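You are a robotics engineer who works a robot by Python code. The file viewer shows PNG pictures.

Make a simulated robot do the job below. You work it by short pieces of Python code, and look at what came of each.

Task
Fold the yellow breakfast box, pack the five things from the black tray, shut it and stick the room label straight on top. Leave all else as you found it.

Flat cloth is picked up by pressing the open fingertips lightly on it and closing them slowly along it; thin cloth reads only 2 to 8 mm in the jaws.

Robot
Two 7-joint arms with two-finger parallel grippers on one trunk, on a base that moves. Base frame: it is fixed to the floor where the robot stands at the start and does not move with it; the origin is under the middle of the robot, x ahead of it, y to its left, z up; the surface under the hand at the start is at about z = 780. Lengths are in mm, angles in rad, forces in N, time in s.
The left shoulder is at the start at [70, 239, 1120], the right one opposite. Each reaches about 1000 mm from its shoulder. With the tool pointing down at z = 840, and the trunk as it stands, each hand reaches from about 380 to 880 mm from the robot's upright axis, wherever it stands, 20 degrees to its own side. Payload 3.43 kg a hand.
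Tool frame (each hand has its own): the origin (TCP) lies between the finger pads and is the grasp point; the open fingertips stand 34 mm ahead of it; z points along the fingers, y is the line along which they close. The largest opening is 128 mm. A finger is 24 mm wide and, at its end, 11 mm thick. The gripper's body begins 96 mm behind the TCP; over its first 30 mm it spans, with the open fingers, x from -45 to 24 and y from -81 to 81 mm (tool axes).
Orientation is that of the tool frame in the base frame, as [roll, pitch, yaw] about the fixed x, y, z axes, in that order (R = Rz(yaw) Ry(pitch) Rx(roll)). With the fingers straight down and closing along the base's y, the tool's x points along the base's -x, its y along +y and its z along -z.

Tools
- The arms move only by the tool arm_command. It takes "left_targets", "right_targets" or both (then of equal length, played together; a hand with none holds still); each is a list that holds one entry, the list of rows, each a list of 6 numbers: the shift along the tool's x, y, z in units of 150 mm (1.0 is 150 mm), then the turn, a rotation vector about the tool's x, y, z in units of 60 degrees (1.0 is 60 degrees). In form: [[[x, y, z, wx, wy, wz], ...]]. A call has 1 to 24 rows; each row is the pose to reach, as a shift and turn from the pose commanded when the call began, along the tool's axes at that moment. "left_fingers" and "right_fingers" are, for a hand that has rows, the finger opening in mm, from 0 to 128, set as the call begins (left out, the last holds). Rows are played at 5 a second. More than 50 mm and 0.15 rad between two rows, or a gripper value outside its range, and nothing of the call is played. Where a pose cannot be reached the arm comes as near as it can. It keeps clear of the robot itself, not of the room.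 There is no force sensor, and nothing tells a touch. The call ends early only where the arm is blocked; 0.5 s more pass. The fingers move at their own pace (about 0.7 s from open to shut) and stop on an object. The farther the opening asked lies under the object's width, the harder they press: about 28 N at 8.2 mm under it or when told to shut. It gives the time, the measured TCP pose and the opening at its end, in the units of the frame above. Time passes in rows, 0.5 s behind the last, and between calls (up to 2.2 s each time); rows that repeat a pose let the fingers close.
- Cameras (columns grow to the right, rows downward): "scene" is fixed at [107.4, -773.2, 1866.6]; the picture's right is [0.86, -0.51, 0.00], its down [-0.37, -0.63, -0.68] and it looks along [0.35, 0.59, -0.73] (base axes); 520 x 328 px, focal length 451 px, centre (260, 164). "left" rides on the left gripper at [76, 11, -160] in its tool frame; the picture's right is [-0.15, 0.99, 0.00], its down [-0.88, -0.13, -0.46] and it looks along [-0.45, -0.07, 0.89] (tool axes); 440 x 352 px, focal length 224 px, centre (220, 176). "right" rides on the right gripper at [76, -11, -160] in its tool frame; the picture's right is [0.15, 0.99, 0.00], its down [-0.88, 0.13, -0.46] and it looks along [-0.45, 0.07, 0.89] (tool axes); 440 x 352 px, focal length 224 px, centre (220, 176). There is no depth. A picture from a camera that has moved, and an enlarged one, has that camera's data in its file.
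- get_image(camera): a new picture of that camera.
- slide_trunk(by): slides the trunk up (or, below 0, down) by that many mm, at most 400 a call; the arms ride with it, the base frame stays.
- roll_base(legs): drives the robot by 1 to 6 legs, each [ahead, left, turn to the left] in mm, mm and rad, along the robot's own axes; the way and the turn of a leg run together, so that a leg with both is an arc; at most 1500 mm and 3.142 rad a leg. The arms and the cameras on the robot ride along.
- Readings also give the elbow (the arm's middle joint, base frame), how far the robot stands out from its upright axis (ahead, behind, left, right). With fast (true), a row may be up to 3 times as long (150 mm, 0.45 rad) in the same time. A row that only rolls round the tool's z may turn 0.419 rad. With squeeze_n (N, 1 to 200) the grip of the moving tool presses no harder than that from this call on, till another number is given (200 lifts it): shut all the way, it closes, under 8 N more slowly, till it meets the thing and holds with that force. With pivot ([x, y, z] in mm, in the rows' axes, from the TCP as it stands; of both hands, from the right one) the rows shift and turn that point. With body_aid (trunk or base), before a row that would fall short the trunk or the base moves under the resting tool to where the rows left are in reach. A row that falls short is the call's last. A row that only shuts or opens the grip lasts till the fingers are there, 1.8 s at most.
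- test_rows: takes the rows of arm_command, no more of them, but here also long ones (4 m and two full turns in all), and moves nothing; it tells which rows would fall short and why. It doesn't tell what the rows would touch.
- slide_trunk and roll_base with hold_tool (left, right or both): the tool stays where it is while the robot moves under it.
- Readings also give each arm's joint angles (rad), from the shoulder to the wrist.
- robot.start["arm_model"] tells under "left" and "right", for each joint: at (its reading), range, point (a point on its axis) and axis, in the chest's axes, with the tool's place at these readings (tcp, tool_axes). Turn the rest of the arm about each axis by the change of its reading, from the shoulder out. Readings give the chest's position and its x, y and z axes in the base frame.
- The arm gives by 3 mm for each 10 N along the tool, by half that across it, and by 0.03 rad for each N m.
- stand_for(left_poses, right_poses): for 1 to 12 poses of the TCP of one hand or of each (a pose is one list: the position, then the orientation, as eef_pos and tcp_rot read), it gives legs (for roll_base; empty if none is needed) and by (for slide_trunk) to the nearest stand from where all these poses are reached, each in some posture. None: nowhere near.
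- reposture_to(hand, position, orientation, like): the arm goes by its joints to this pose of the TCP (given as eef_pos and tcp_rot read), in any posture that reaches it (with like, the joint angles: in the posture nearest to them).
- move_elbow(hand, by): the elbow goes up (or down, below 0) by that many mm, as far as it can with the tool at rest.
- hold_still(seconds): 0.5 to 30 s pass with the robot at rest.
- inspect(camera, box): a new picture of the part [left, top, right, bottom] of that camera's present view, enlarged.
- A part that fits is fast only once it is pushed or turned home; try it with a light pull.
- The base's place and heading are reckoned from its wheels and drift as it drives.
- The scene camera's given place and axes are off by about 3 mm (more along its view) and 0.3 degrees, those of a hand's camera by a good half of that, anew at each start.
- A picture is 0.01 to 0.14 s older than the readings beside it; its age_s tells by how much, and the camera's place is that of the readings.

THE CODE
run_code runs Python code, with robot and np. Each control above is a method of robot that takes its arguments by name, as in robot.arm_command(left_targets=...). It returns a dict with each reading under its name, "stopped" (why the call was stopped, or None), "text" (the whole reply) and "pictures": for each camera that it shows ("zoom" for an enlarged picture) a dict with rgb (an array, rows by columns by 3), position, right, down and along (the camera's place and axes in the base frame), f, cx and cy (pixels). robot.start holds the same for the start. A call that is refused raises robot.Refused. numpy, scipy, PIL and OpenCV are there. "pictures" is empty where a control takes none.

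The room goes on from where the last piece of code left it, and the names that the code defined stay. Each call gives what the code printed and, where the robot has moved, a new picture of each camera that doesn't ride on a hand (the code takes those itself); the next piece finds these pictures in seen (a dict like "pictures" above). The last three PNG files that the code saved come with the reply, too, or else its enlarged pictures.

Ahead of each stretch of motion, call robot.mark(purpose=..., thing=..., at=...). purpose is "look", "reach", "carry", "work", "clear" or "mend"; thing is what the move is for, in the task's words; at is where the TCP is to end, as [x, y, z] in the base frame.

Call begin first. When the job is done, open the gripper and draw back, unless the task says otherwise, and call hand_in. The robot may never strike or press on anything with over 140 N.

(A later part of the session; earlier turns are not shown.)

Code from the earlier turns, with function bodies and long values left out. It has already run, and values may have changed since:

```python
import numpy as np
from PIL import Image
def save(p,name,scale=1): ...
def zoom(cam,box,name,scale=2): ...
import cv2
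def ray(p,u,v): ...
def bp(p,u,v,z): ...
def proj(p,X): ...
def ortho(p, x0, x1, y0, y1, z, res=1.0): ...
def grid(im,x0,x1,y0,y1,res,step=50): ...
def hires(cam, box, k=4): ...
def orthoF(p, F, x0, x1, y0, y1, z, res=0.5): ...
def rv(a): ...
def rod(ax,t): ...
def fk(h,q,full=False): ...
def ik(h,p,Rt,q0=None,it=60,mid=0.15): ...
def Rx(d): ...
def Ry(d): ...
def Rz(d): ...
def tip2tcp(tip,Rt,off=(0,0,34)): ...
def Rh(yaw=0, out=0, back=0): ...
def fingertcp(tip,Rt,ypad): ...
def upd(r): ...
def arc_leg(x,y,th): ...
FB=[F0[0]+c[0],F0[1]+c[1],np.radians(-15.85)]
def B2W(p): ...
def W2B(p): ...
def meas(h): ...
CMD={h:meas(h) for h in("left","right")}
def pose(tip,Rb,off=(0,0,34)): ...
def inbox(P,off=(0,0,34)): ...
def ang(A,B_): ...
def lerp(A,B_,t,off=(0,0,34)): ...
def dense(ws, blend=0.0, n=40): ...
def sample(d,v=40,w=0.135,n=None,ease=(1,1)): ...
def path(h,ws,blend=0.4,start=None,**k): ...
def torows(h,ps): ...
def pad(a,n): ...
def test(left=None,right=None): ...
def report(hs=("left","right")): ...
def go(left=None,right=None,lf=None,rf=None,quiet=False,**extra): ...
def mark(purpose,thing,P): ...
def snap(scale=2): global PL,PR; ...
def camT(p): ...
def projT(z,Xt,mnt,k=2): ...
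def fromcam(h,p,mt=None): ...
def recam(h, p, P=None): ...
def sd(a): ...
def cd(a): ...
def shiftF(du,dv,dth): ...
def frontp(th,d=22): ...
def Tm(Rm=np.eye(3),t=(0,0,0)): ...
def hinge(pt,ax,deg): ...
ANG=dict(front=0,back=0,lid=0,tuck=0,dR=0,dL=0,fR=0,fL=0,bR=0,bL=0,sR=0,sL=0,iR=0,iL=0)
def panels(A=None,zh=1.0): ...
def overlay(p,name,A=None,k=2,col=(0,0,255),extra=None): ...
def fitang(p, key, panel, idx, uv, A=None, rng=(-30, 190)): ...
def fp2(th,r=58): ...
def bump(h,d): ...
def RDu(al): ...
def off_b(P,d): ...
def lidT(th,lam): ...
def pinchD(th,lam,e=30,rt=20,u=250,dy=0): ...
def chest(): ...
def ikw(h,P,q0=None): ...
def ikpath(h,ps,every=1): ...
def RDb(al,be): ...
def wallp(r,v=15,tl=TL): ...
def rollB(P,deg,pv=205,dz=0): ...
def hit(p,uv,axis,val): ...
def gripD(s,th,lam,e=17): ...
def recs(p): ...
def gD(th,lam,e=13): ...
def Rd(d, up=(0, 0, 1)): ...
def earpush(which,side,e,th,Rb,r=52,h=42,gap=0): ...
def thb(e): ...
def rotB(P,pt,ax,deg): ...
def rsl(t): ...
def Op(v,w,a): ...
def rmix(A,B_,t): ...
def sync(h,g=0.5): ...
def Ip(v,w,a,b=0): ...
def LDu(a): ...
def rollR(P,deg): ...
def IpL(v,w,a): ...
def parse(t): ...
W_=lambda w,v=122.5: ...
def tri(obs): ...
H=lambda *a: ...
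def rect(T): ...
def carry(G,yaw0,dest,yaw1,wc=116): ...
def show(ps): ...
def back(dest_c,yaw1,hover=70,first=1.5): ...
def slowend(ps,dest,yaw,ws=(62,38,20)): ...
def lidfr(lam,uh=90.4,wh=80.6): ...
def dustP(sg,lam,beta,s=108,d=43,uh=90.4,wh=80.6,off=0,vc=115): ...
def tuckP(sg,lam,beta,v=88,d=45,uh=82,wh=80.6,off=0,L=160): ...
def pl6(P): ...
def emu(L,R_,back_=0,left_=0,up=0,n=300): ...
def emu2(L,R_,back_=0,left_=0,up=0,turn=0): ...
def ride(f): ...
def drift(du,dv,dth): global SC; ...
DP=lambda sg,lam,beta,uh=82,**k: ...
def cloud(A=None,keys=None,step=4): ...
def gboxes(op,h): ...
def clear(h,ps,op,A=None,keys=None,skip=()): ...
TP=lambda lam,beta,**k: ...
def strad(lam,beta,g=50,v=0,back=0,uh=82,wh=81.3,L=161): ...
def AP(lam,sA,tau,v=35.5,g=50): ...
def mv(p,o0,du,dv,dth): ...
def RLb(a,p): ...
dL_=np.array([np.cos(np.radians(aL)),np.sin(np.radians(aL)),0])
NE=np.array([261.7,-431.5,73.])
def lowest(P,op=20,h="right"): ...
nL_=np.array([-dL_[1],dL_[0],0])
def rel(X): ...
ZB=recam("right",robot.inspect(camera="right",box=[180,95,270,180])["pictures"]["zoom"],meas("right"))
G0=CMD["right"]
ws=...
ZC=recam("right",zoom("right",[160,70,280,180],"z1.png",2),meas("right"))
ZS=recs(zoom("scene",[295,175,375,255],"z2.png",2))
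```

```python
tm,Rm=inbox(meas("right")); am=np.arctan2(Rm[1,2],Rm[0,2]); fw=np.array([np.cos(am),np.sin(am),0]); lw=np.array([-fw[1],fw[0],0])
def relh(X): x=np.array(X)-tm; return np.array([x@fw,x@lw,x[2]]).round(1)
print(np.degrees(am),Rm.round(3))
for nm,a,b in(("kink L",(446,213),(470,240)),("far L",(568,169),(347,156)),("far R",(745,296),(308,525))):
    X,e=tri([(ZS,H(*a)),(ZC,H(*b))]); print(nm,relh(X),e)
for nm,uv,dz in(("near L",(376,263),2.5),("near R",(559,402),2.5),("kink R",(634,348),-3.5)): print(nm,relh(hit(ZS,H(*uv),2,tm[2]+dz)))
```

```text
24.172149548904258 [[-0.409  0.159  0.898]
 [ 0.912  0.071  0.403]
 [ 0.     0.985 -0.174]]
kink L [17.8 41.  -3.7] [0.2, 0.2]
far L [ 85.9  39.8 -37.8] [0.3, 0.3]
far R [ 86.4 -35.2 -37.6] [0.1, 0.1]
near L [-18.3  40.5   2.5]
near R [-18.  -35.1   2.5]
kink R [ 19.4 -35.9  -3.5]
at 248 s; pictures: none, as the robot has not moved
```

```python
shiftF(-1.8,-2.3,0.62); ANG.update(lid=91.3,tuck=88)
RP_=RLb(0.4,10)
HV=pose((-30,-22.6,130),RP_)
t0,R0=inbox(CMD["right"])
ws=[pose((170,-330,148),rmix(R0,RP_,.2)),pose((10,-120,146),rmix(R0,RP_,.8)),pose((-28,-28,140),RP_),HV]
pr=path("right",ws,v=42,blend=0.4); show(pr)
fin=[pose((-31,-22.6,120),RP_),pose((-38,-22.6,98),RP_),pose((-60,-22.6,102),RP_),pose((-75,-60,125),RLb(8,14)),pose((-60,-200,170),RLb(25,25))]
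test(right=pr+fin)
```

```text
[[262, -412, 140], [233, -387, 143], [205, -361, 145], [178, -333, 147], [153, -304, 147], [128, -275, 147], [105, -245, 147], [82, -214, 147], [59, -184, 147], [37, -153, 146], [15, -121, 145], [-3, -88, 144], [-18, -53, 141], [-27, -30, 138], [-30, -23, 130]]
n 20 right hand would fall short: row 19, 20 (row 19: joint 4 at its end (1 is at the shoulder); short by 28.0 mm and 0.087 rad; another posture of the arm reaches the last pose; with body_aid the robot looks for a place from which the rows are in reach)
at 248 s; pictures: scene
```

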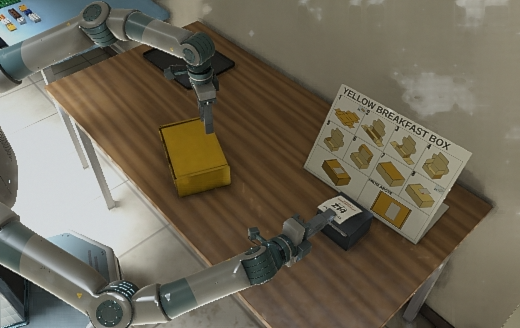

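```python
mark("carry","room label",pose((-38,-22.6,98),RP_))
go(right=pr)
HB=recam("left",hires("left",[90,0,370,176],k=4),meas("left")); Image.fromarray(HB["rgb"]).save("l.png")
ZC=recam("right",zoom("right",[150,60,290,180],"z1.png",2),meas("right")); ZS=recs(zoom("scene",[150,115,240,195],"z2.png",2))
```

```text
EXTRA: ["right joints allow a turn about the tool's z of: [5.061, -1.047]"]
left tip [ 49.2 -19.6 166.6] meas-cmd [0.3 0.6 0.1] rot [-0.008 -0.003  0.005] open 49.8 q [ 1.94 -0.02 -1.81  0.95 -1.13  1.58 -2.21]
right tip [-28.7 -22.4 130.1] meas-cmd [1.3 0.3 0.1] rot [ 0.003 -0.001 -0.003] open 0.2 q [ 1.72  0.3  -2.08  2.4   0.15 -1.97 -2.59]
at 253 s; pictures: scene, l.png, z1.png, z2.png
```

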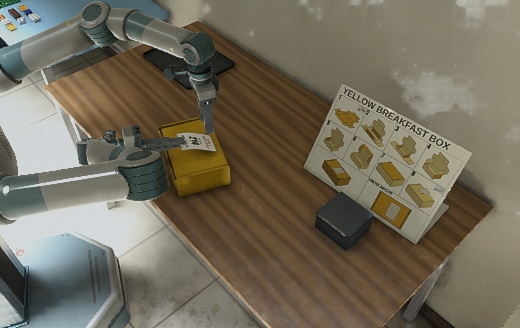

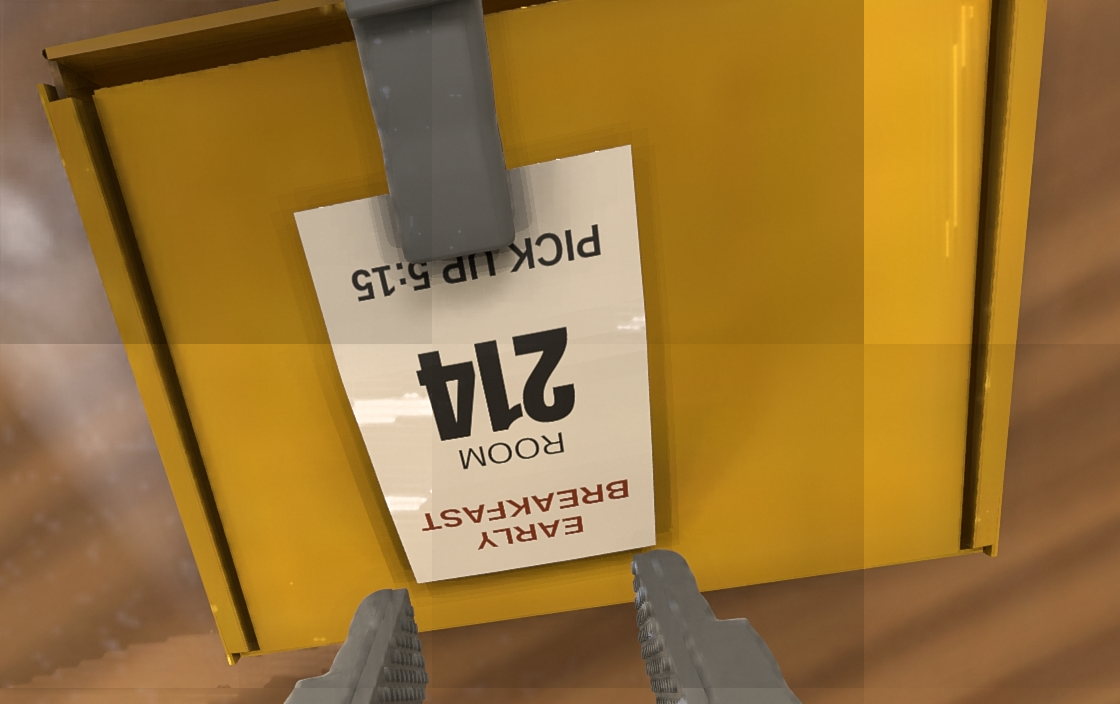

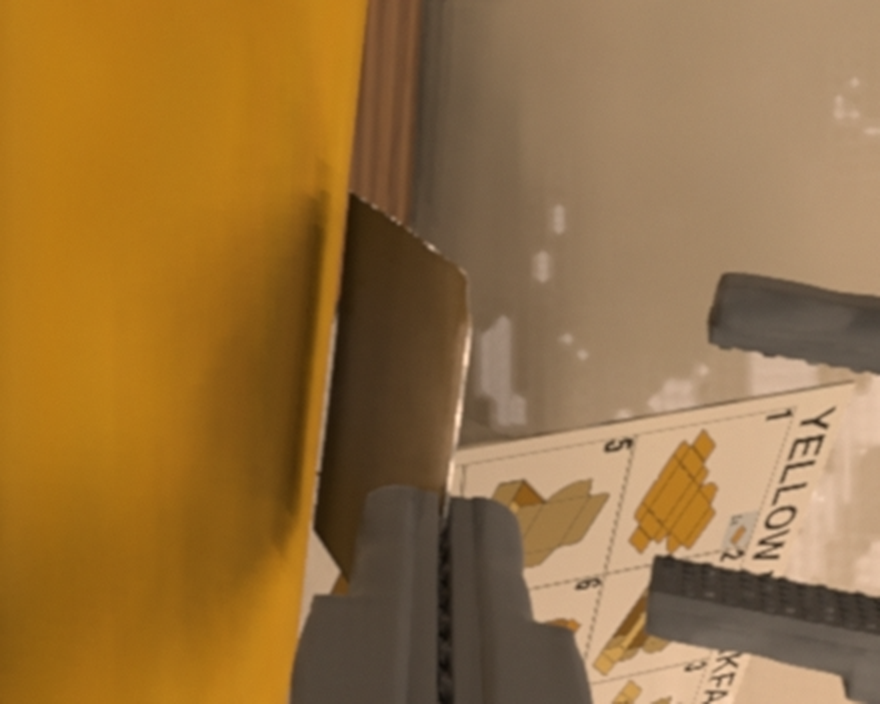

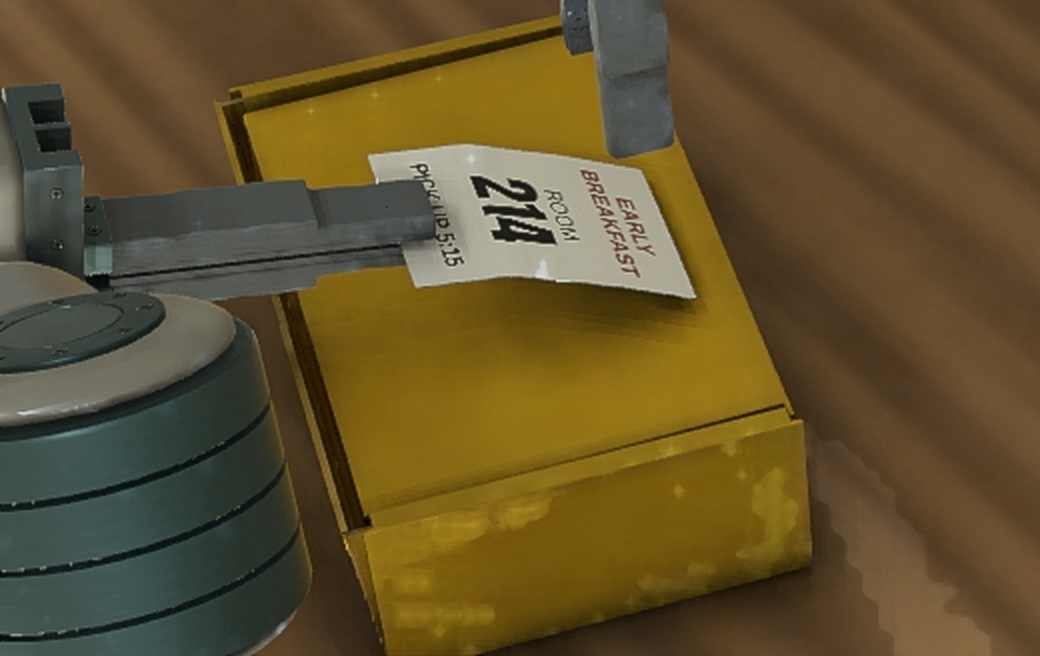

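```python
def ang2(a,b): return round(float(np.degrees(np.arctan2(b[1]-a[1],b[0]-a[0]))),2)
fl,e1=tri([(HB,(656,545)),(ZC,H(352,193))]); fr,e2=tri([(HB,(417,583)),(ZC,H(315,527))]); print("far",fl.round(1),e1,fr.round(1),e2)
print("far (scene)",tri([(HB,(656,545)),(ZS,H(641,170))]),tri([(HB,(417,583)),(ZS,H(697,298))]))
nl,e1=tri([(HB,(631,145)),(ZS,H(368,154))]); nr,e2=tri([(HB,(294,212)),(ZS,H(415,288))]); print("near",nl.round(1),e1,nr.round(1),e2)
w_=(fl[2]+fr[2])/2; a,b=hit(HB,(417,583),2,w_),hit(HB,(656,545),2,w_); print("far edge",a.round(1),b.round(1),ang2(a,b))
a,b=hit(HB,(294,212),2,132.6),hit(HB,(631,145),2,132.6); print("near edge",a.round(1),b.round(1),ang2(a,b))
P={nm:hit(HB,uv,2,h) for nm,uv,h in(("FR",(94,90),80),("BR",(260,649),83.5),("BL",(961,549),83.5),("L",(991,0),81),("F",(560,0),80))}
print({k:v.round(1).tolist() for k,v in P.items()},ang2(P["FR"],P["BR"]),ang2(P["L"],P["BL"]),ang2(P["BR"],P["BL"]),ang2(P["FR"],P["F"]))
```

```text
far [61.  18.7 90.9] [0.0, 0.0] [ 62.3 -56.3  90.5] [0.5, 0.5]
far (scene) (array([61.10083482, 18.82680654, 90.19973766]), [0.1, 0.1]) (array([ 62.00279406, -56.91293242,  90.18292081]), [0.2, 0.2])
near [-42.5  16.8 133.5] [0.2, 0.2] [-41.9 -58.3 132.4] [0.5, 0.5]
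far edge [ 62.  -56.8  90.7] [61.  18.8 90.7] 90.76
near edge [-41.3 -58.3 132.6] [-42.4  16.9 132.6] 90.84
{'FR': [-79.3, -114.1, 80.0], 'BR': [79.4, -115.3, 83.5], 'BL': [79.3, 114.8, 83.5], 'L': [-62.4, 113.5, 81.0], 'F': [-79.1, 8.1, 80.0]} -0.44 0.54 90.04 89.9
at 253 s; pictures: none, as the robot has not moved
```

```python
RP_=RLb(-0.4,10)
pr=[pose(t,RP_) for t in((-34.3,-22.4,127),(-34.5,-22.4,124),(-35.2,-22.4,120),(-37.6,-22.4,112),(-39.5,-22.4,104),(-40.6,-22.4,98.5))]
test(right=pr+[pose((-60,-22.4,102),RP_)])
go(right=pr)
HB=recam("left",hires("left",[90,0,370,176],k=4),meas("left")); Image.fromarray(HB["rgb"]).save("l.png")
ZC=recam("right",zoom("right",[150,60,290,180],"z1.png",2),meas("right")); ZS=recs(zoom("scene",[150,115,240,195],"z2.png",2))
```

```text
n 7 every row is in reach
EXTRA: ["right joints allow a turn about the tool's z of: [5.411, -1.047]"]
left tip [ 49.2 -19.6 166.6] meas-cmd [0.3 0.6 0.1] rot [-0.008 -0.003  0.005] open 49.8 q [ 1.94 -0.02 -1.81  0.95 -1.13  1.58 -2.22]
right tip [-37.2 -22.7  98.5] meas-cmd [ 3.4 -0.1 -0. ] rot [ 0.004 -0.    -0.006] open 0.2 q [ 1.73  0.22 -2.19  2.39  0.17 -2.02 -2.45]
at 255 s; pictures: scene, l.png, z1.png, z2.png
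```

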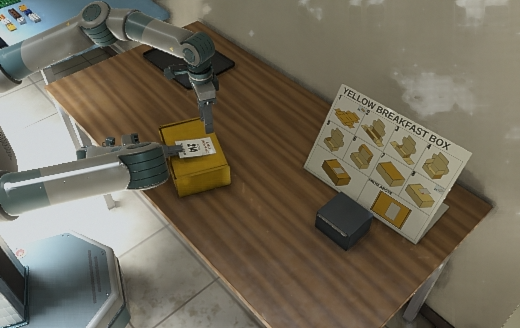

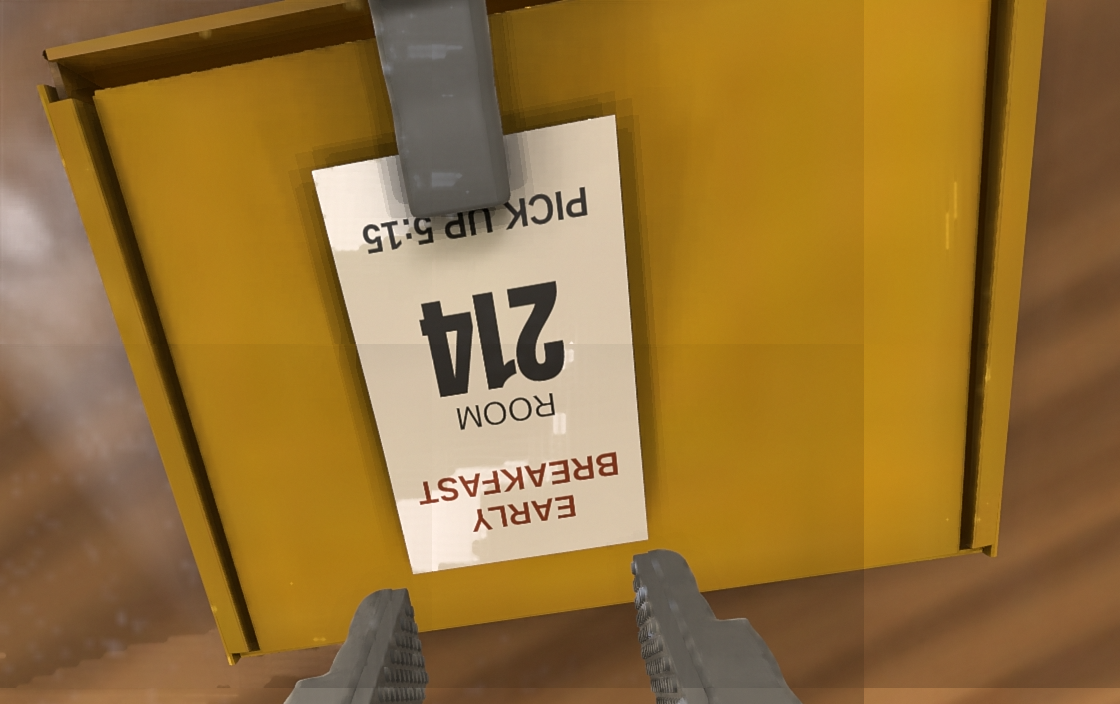

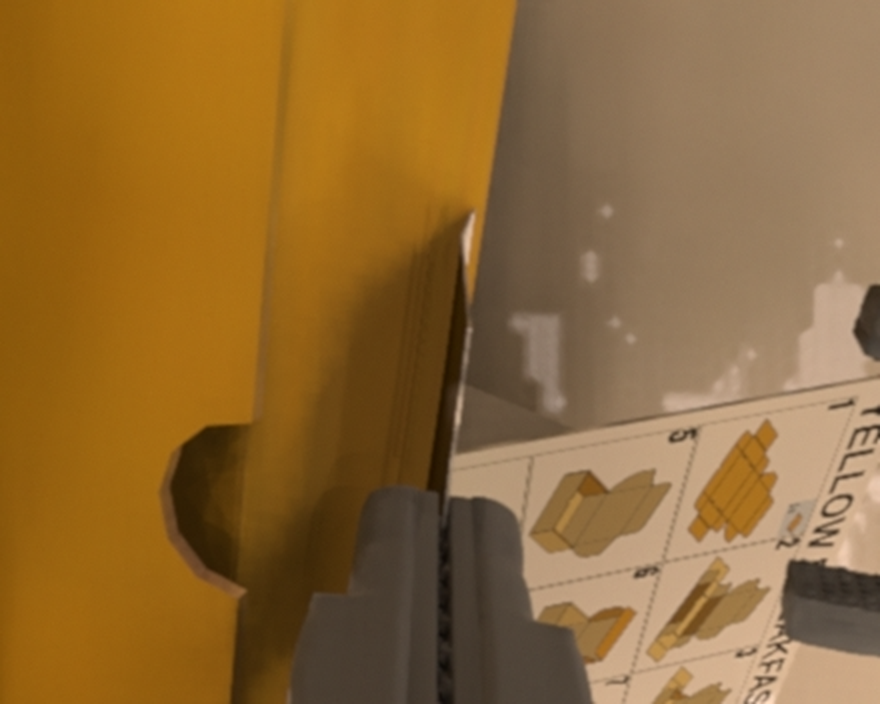

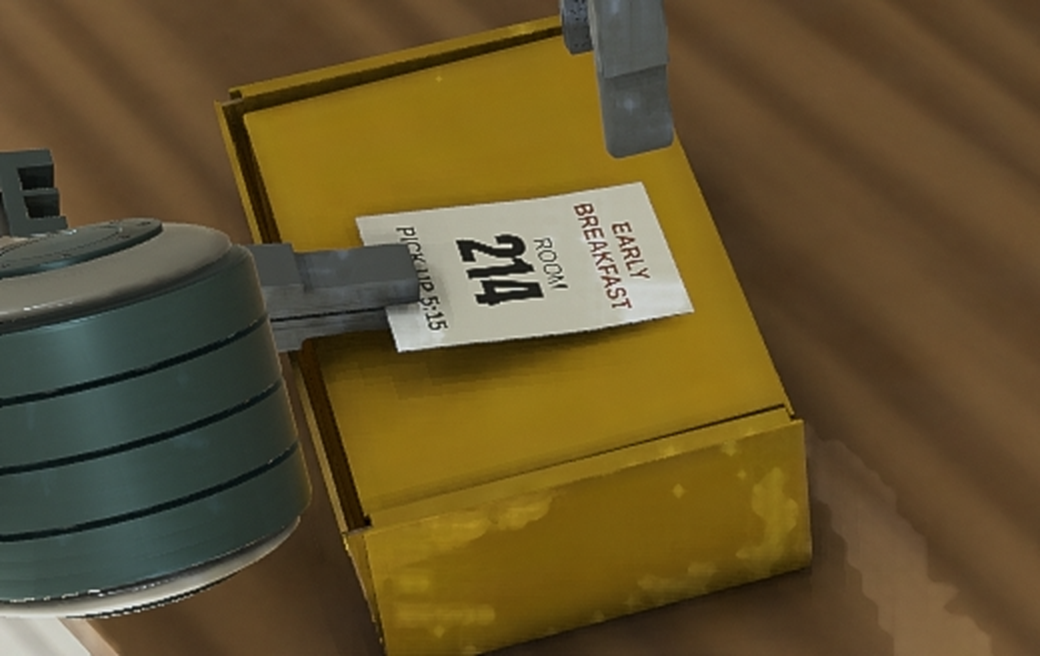

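```python
a,b=hit(HB,(413,574),2,83.2),hit(HB,(648,540),2,83.2); print("far edge",a.round(1),b.round(1),ang2(a,b))
c,d=hit(HB,(312,170),2,100.9),hit(HB,(615,115),2,100.9); print("near edge",c.round(1),d.round(1),ang2(c,d),"axis",ang2((c+d)/2,(a+b)/2))
# left hand pressing, and the right hand's way out
PRS=lambda u,w: pose((u,-20,w),Rh(0))
test(left=[PRS(44,120),PRS(44,80)])
for nm,ws in (("A",[pose((-58,-22.4,101),RP_),pose((-62,-60,112),RLb(2,12)),pose((-55,-130,135),RLb(8,16)),pose((-30,-260,170),RLb(12,20))]),
           ("B",[pose((-57,-24,101),RP_),pose((-58,-50,118),RLb(-2,14)),pose((-40,-130,150),RLb(-4,20)),pose((0,-260,190),RLb(0,25))]),
           ("C",[pose((-57,-22.4,101),RP_),pose((-60,-30,135),RLb(0,12)),pose((-40,-130,170),RLb(0,16)),pose((0,-280,190),RLb(5,20))])):
    print(nm,emu2(None,path("right",ws,v=30)))
```

```text
far edge [ 61.3 -58.8  83.2] [61.5 17.2 83.2] 89.88
near edge [-51.3 -58.5 100.9] [-51.2  17.1 100.9] 89.87 axis -0.06
n 2 every row is in reach
A r[3,4,5,6,7,8,9,] joint 4 at its end 17.0/0.035
B r[4,5,6,7] joint 4 at its end 9.0/0.017
C r[4,5,6,7,8,9,10] joint 4 at its end 15.0/0.017
at 255 s; pictures: scene
```

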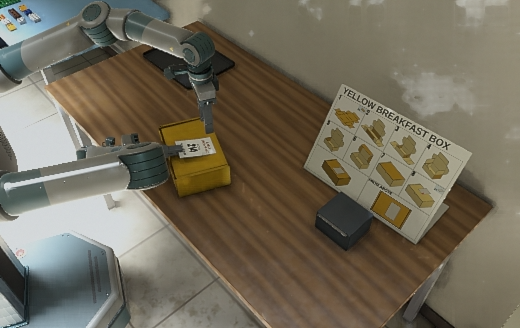

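```python
PRS=lambda u,w: pose((u,-20.5,w),Ry(-1.2)@Rh(0))
R1=off_b(CMD["right"],(-4,0.4,0))
for nm,ws in (("D",[pose((-60,-22.4,101),RP_),pose((-61,-35,128),RLb(-3,22)),pose((-50,-130,160),RLb(-4,35)),pose((-20,-270,180),RLb(0,40))]),
              ("E",[pose((-60,-24,101),RLb(-1,11)),pose((-62,-60,122),RLb(-7,20)),pose((-50,-150,155),RLb(-8,33)),pose((-20,-270,180),RLb(-5,40))])):
    print(nm,emu2(None,[R1]+path("right",ws,v=30,start=R1)))
mark("work","room label: press it on",PRS(46,80))
go(left=[PRS(48,150),PRS(47,125),PRS(46,104),PRS(46,97)],right=[lerp(CMD["right"],R1,.6),R1],lf=28)
HB=recam("left",hires("left",[120,0,340,176],k=4),meas("left")); Image.fromarray(HB["rgb"]).save("l.png")
ZS=recs(zoom("scene",[150,115,240,195],"z2.png",2))
```

```text
D r[13] joint 3, 7 at its end 5.0/0.0
E every row is in reach
EXTRA: ["left joints allow a turn about the tool's z of: [0.873, -5.411]", "right joints allow a turn about the tool's z of: [5.411, -1.047]"]
left tip [ 45.9 -20.5  96.6] meas-cmd [-0.2  0.1 -0.4] rot [-0.004 -0.001  0.001] open 28.1 q [ 1.87  0.01 -1.85  1.08 -1.2   1.46 -2.13]
right tip [-41.2 -21.4  97.9] meas-cmd [ 3.4  0.8 -0.5] rot [ 0.004  0.002 -0.006] open 0.2 q [ 1.77  0.18 -2.24  2.39  0.21 -2.02 -2.38]
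at 256 s; pictures: scene, l.png, z2.png
```

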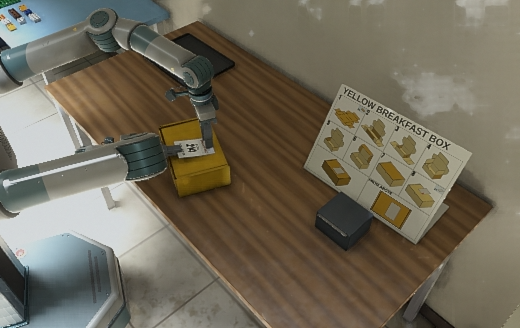

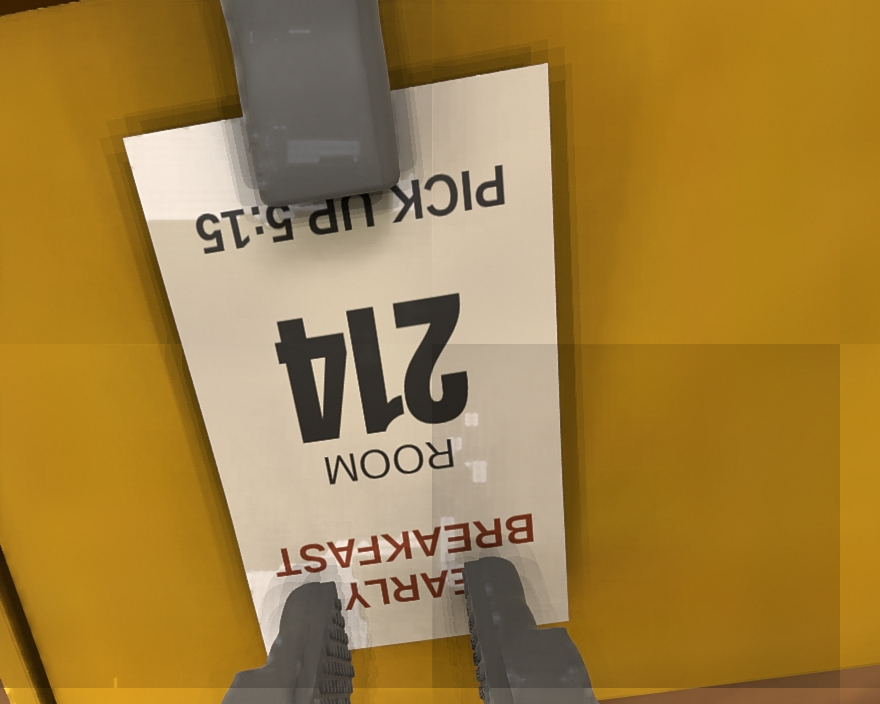

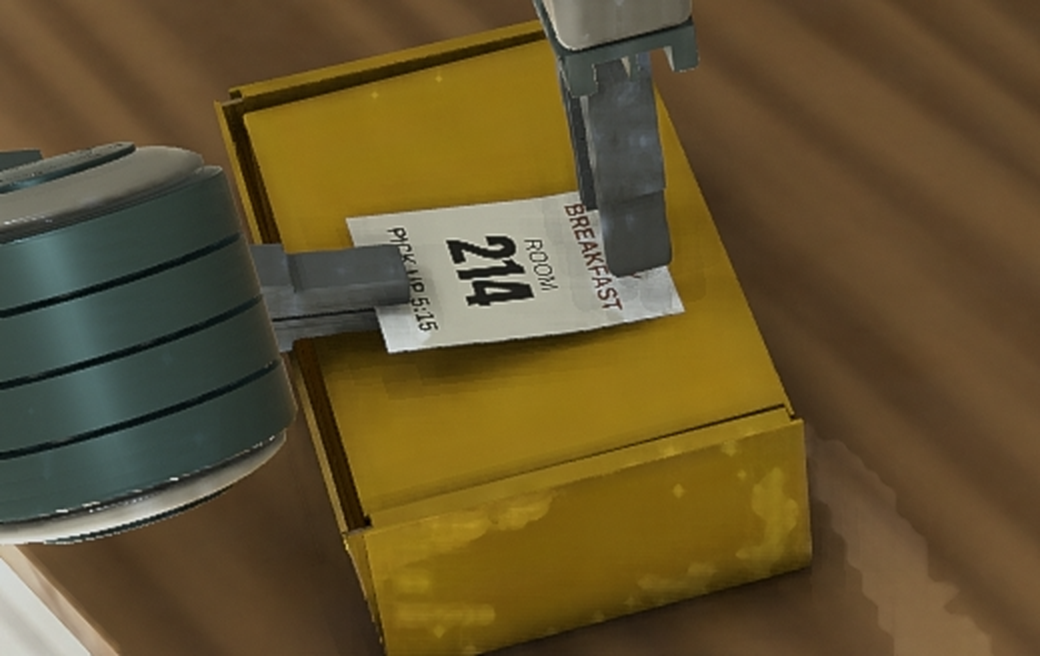

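```python
c,d=hit(HB,(123,138),2,100.3),hit(HB,(548,64),2,100.3); b=hit(HB,(568,621),2,83.2); print(c.round(1),d.round(1),b.round(1),ang2(c,d),ang2(d,b))
print("lid back edge",ang2(hit(HB,(600,701),2,83.5),hit(HB,(878,664),2,83.5)),hit(HB,(878,664),2,83.5).round(1),"right edge",hit(HB,(0,548),2,82.5).round(1),hit(HB,(54,703),2,83).round(1))
go(left=[PRS(46,88),PRS(46,82),PRS(46,79),PRS(46,79)])
ZS=recs(zoom("scene",[150,115,240,195],"z2.png",2)); zoom("right",[150,60,290,180],"z1.png",2)
```

```text
[-54.8 -57.  100.3] [-54.5  18.4 100.3] [57.6 18.1 83.2] 89.78 -0.17
lid back edge 90.36 [80.8 95.  83.5] right edge [  19.3 -114.7   82.5] [  61.4 -115.5   83. ]
EXTRA: ["left joints allow a turn about the tool's z of: [0.873, -5.411]"]
left tip [ 45.8 -20.8  83.4] meas-cmd [-0.2 -0.1  4.4] rot [-0.005 -0.001  0.002] open 27.7 q [ 1.85  0.01 -1.85  1.09 -1.22  1.44 -2.12]
right tip [-41.  -21.5  98.1] meas-cmd [ 3.6  0.7 -0.4] rot [ 0.     0.001 -0.007] open 0.2 q [ 1.77  0.18 -2.24  2.39  0.21 -2.02 -2.38]
at 257 s; pictures: scene, z2.png, z1.png
```

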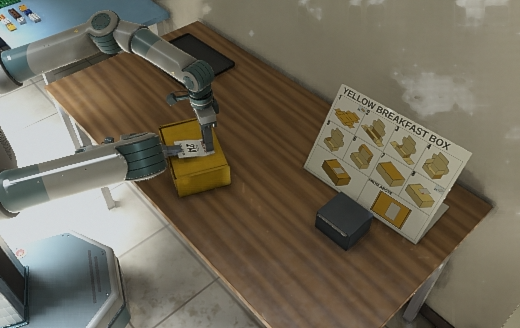

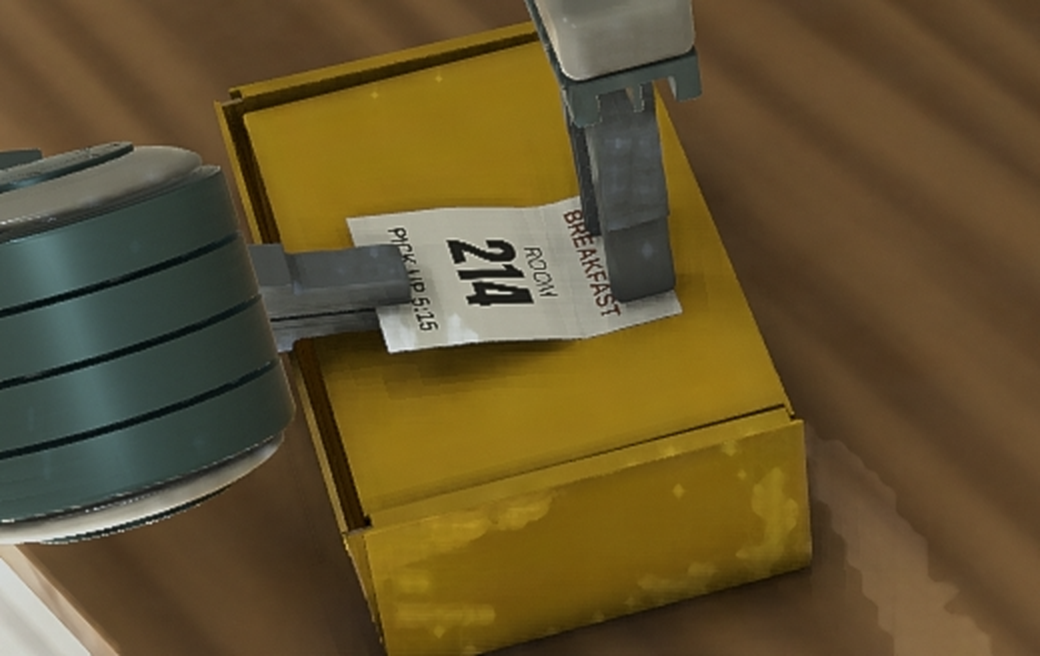

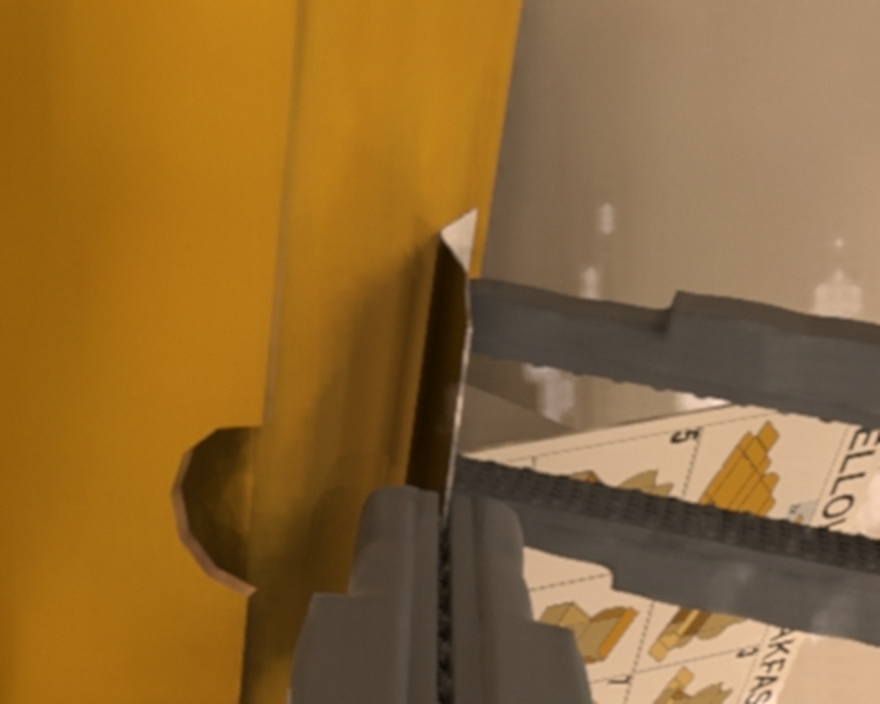

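```python
R0_=off_b(CMD["right"],(0,0,2.5))
ws=[pose((-63,-26,104),RLb(-1.5,12)),pose((-65,-62,124),RLb(-8,21)),pose((-52,-150,155),RLb(-8,33)),pose((-20,-270,180),RLb(-5,40))]
pr=[R0_,pose((-52,-23,102),RLb(-0.8,10.8))]+[ws[0]]+path("right",ws[1:],v=40,start=ws[0]); show(pr); test(right=pr)
```

```text
[[-45, -22, 101], [-52, -23, 102], [-63, -26, 104], [-64, -38, 111], [-64, -65, 124], [-59, -99, 137], [-54, -133, 149], [-47, -168, 158], [-38, -202, 166], [-29, -237, 173], [-23, -260, 178], [-20, -270, 180]]
n 12 every row is in reach
at 257 s; pictures: scene
```

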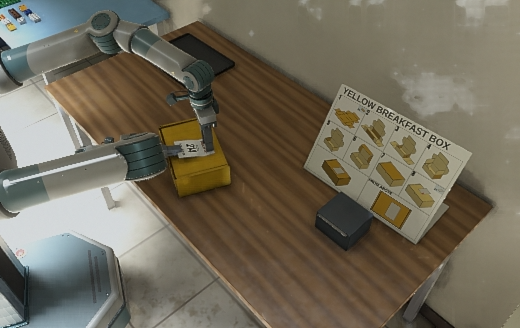

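```python
mark("clear","room label",pr[-1])
go(right=[R0_]+pr[:4],rf=9)
ZS=recs(zoom("scene",[150,115,240,195],"z2.png",2)); zoom("left",[100,0,340,190],"z1.png",2)
```

```text
EXTRA: ["right joints allow a turn about the tool's z of: [5.236, -1.222]"]
left tip [ 45.7 -20.8  83.4] meas-cmd [-0.3 -0.2  4.4] rot [-0.003 -0.001  0.002] open 27.6 q [ 1.85  0.01 -1.86  1.09 -1.22  1.44 -2.12]
right tip [-61.2 -37.1 109.9] meas-cmd [ 2.4  0.6 -0.8] rot [ 0.001 -0.005 -0.001] open 8.5 q [ 1.9   0.13 -2.25  2.46  0.44 -1.98 -2.22]
at 259 s; pictures: scene, z2.png, z1.png
```

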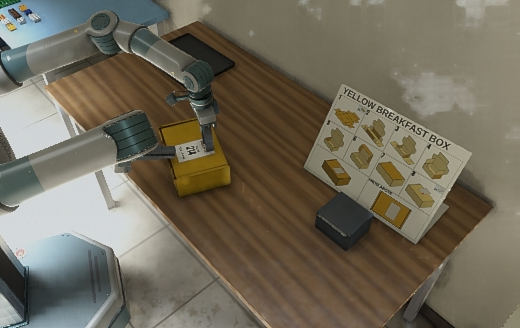

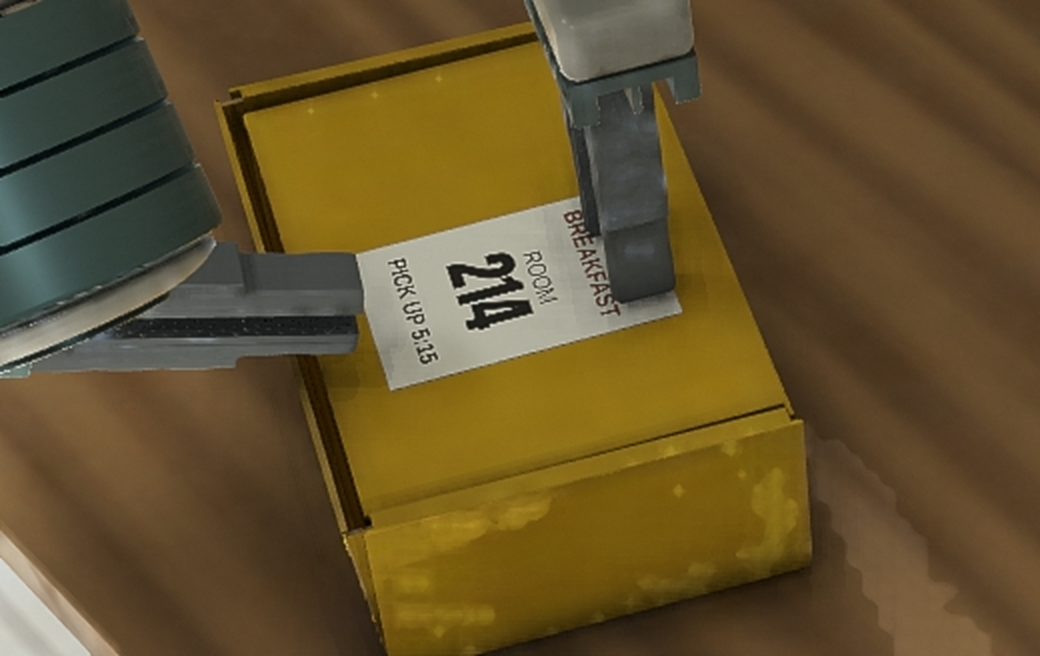

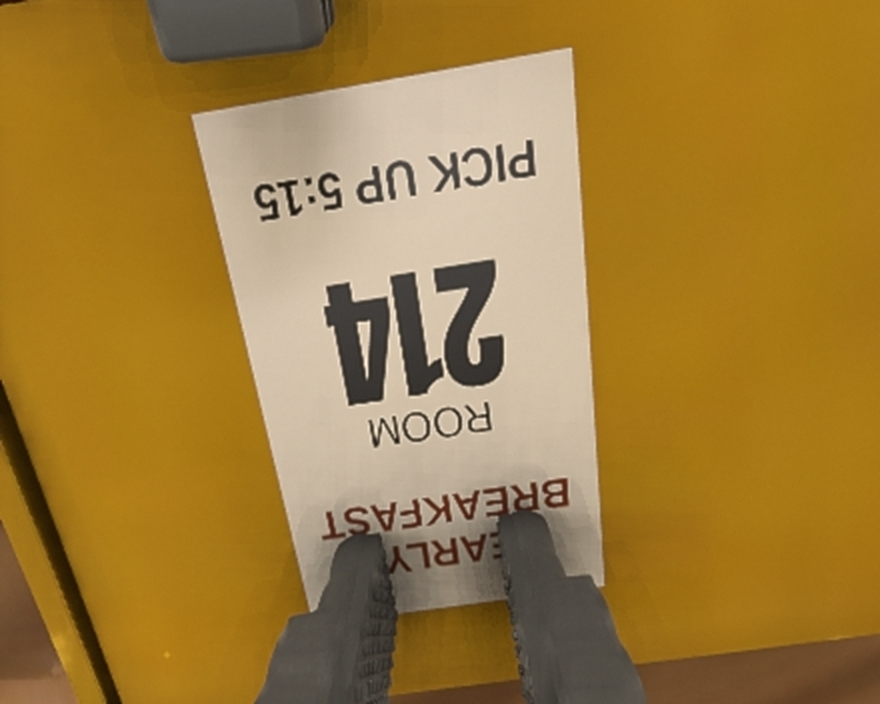

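```python
pl=[PRS(46,88),PRS(34,96),PRS(12,96),PRS(0.5,89),PRS(0.5,82),PRS(0.5,78),PRS(0.5,78),PRS(0.5,78)]
mark("work","room label: press it on",pl[-1])
test(left=pl,right=pr[4:])
go(left=pl,right=pr[4:],rf=60)
pl=[PRS(0.5,87),PRS(-11,95),PRS(-29,95),PRS(-39,88),PRS(-39,81),PRS(-39,77),PRS(-39,77)]
mark("work","room label: press it on",pl[-1])
go(left=pl)
ZS=recs(zoom("scene",[150,115,240,195],"z2.png",2))
```

```text
n 8 every row is in reach
EXTRA: ["left joints allow a turn about the tool's z of: [1.047, -5.411]", "right joints allow a turn about the tool's z of: [6.283, 0.0]"]
left tip [  0.1 -20.9  82.8] meas-cmd [-0.5 -0.3  4.8] rot [-0.003 -0.001  0.004] open 27.5 q [ 1.88  0.08 -1.84  1.31 -1.23  1.41 -1.97]
right tip [ -19.7 -269.2  178.6] meas-cmd [ 0.2  0.9 -1.5] rot [ 0.002 -0.004 -0.005] open 60.3 q [ 2.45  0.9  -2.42  2.35  0.91 -1.08 -3.01]
EXTRA: ["left joints allow a turn about the tool's z of: [1.047, -5.236]"]
left tip [-37.9 -19.9  81.5] meas-cmd [1.  0.6 4.5] rot [-0.002 -0.003  0.001] open 27.8 q [ 1.91  0.11 -1.85  1.47 -1.23  1.36 -1.86]
right tip [ -19.9 -270.5  179.2] meas-cmd [ 0.  -0.3 -0.9] rot [ 0.002 -0.004 -0.007] open 60.3 q [ 2.45  0.9  -2.42  2.35  0.91 -1.08 -3.01]
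at 262 s; pictures: scene, z2.png
```

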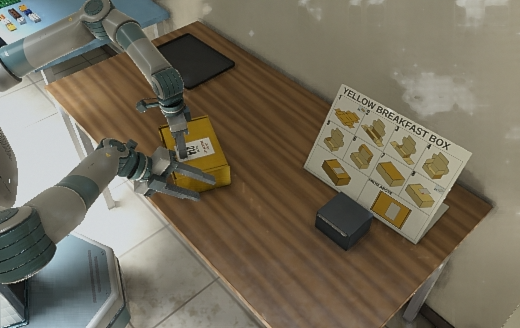

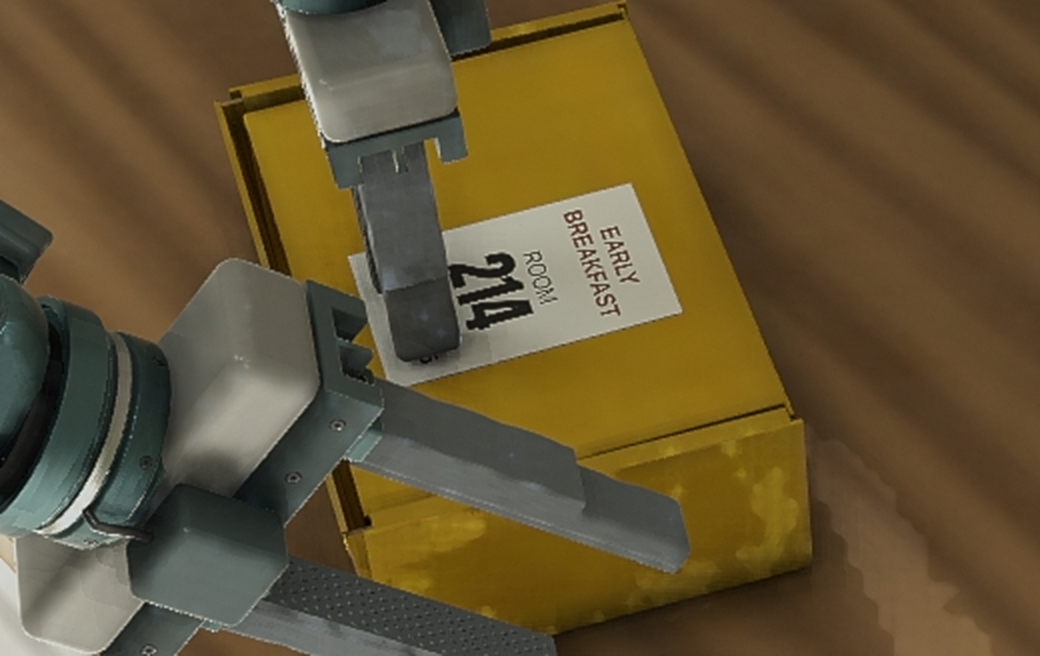

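```python
LE=pose((-10,170,215),Rx(-8)@Rh(0))
pl=path("left",[PRS(-39,135),LE],v=40,blend=0.35); test(left=pl)
mark("clear","room label",LE)
go(left=pl[:2],quiet=True); go(left=pl[2:],lf=80); snap()
HS=hires("scene",[146,105,246,200],k=6); Image.fromarray(cv2.resize(HS["rgb"],None,fx=2,fy=2,interpolation=cv2.INTER_CUBIC)).save("s.png")
```

```text
n 9 every row is in reach
EXTRA: ["left joints allow a turn about the tool's z of: [1.047, -5.411]"]
EXTRA: ["left joints allow a turn about the tool's z of: [0.873, -5.585]"]
left tip [ -9.7 169.6 214.7] meas-cmd [ 0.3 -0.5 -0.3] rot [0.003 0.001 0.002] open 80.1 q [ 2.03  0.52 -1.74  1.49 -1.1   1.56 -2.18]
right tip [ -18.5 -270.8  178.6] meas-cmd [ 1.4 -0.7 -1.5] rot [ 0.002 -0.004 -0.007] open 60.3 q [ 2.46  0.9  -2.42  2.35  0.92 -1.08 -3.01]
at 265 s; pictures: scene, l.png, r.png, s.png
```

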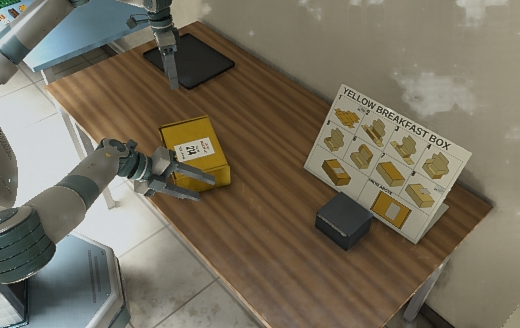

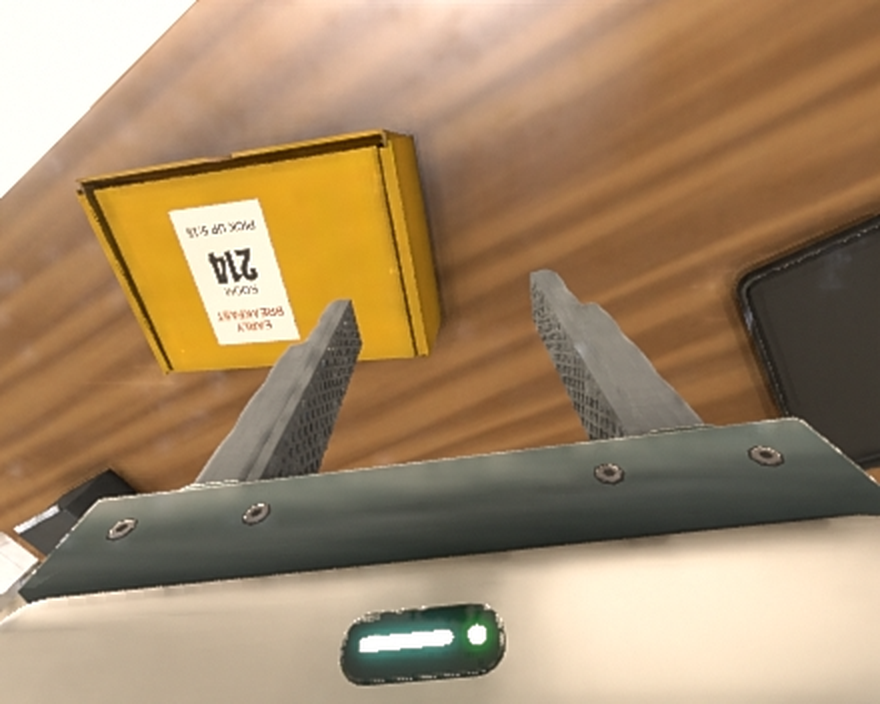

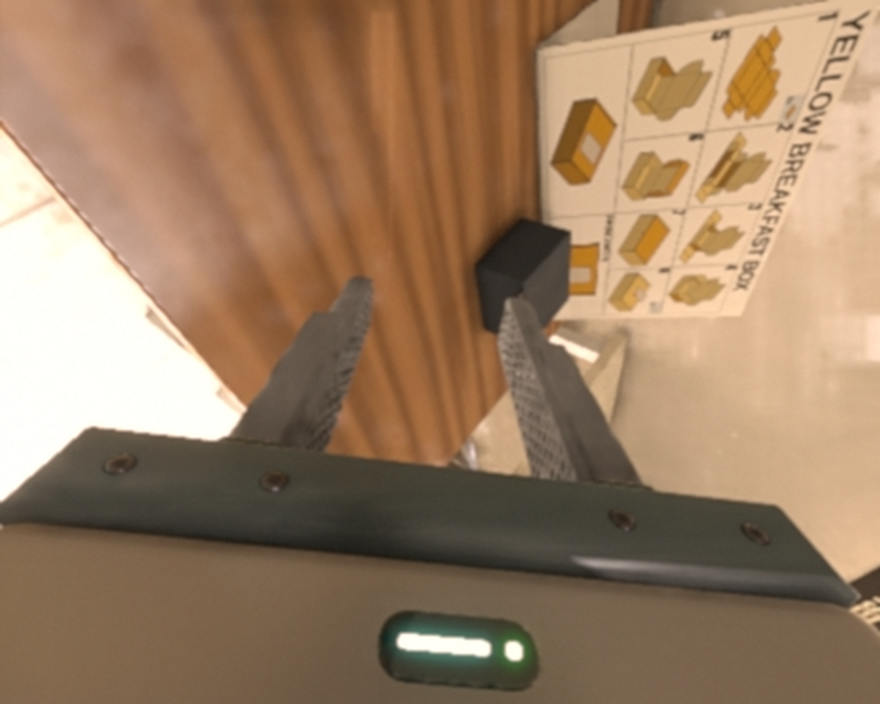

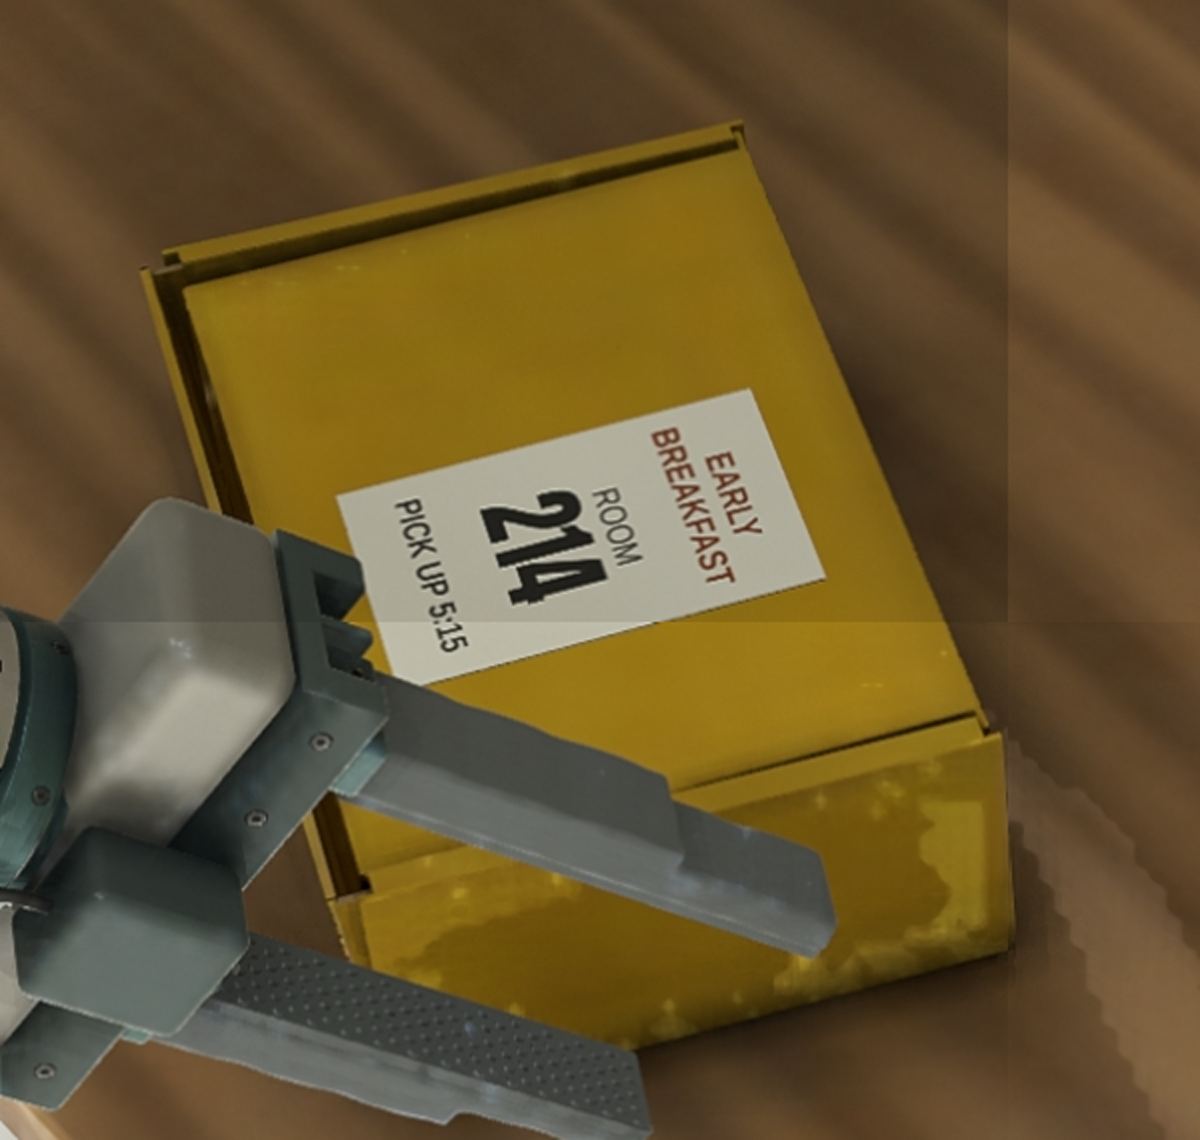

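```python
HF=recam("left",hires("left",[30,55,230,195],k=5),meas("left"))
im=orthoF(HF,FB,-110,100,-145,145,780+82.3,res=0.25); Image.fromarray(im).save("top.png")
g=cv2.cvtColor(im,cv2.COLOR_RGB2HSV); m=((g[...,1]<70)&(g[...,2]>190)).astype(np.uint8)
n,lb,stt,_=cv2.connectedComponentsWithStats(cv2.morphologyEx(m,cv2.MORPH_CLOSE,np.ones((25,25),np.uint8)))
k=1+np.argmax(stt[1:,4]); (cx,cy),(a,b),th=cv2.minAreaRect(np.argwhere(lb==k)[:,::-1].astype(np.float32))
print("label u,v",round(100-cy*.25,1),round(145-cx*.25,1),"size",round(a*.25,1),round(b*.25,1),"angle",round((th+45)%90-45,2))
a0=robot.start["pictures"]["scene"]["rgb"].astype(np.uint8); a1=robot.get_image(camera="scene")["pictures"]["scene"]["rgb"].astype(np.uint8)
Image.fromarray(cv2.resize(np.vstack([a0,a1]),None,fx=2,fy=2,interpolation=cv2.INTER_CUBIC)).save("cmp.png")
```

```text
label u,v 1.5 -19.8 size 76.0 115.6 angle 1.18
at 265 s; pictures: top.png, cmp.png
```

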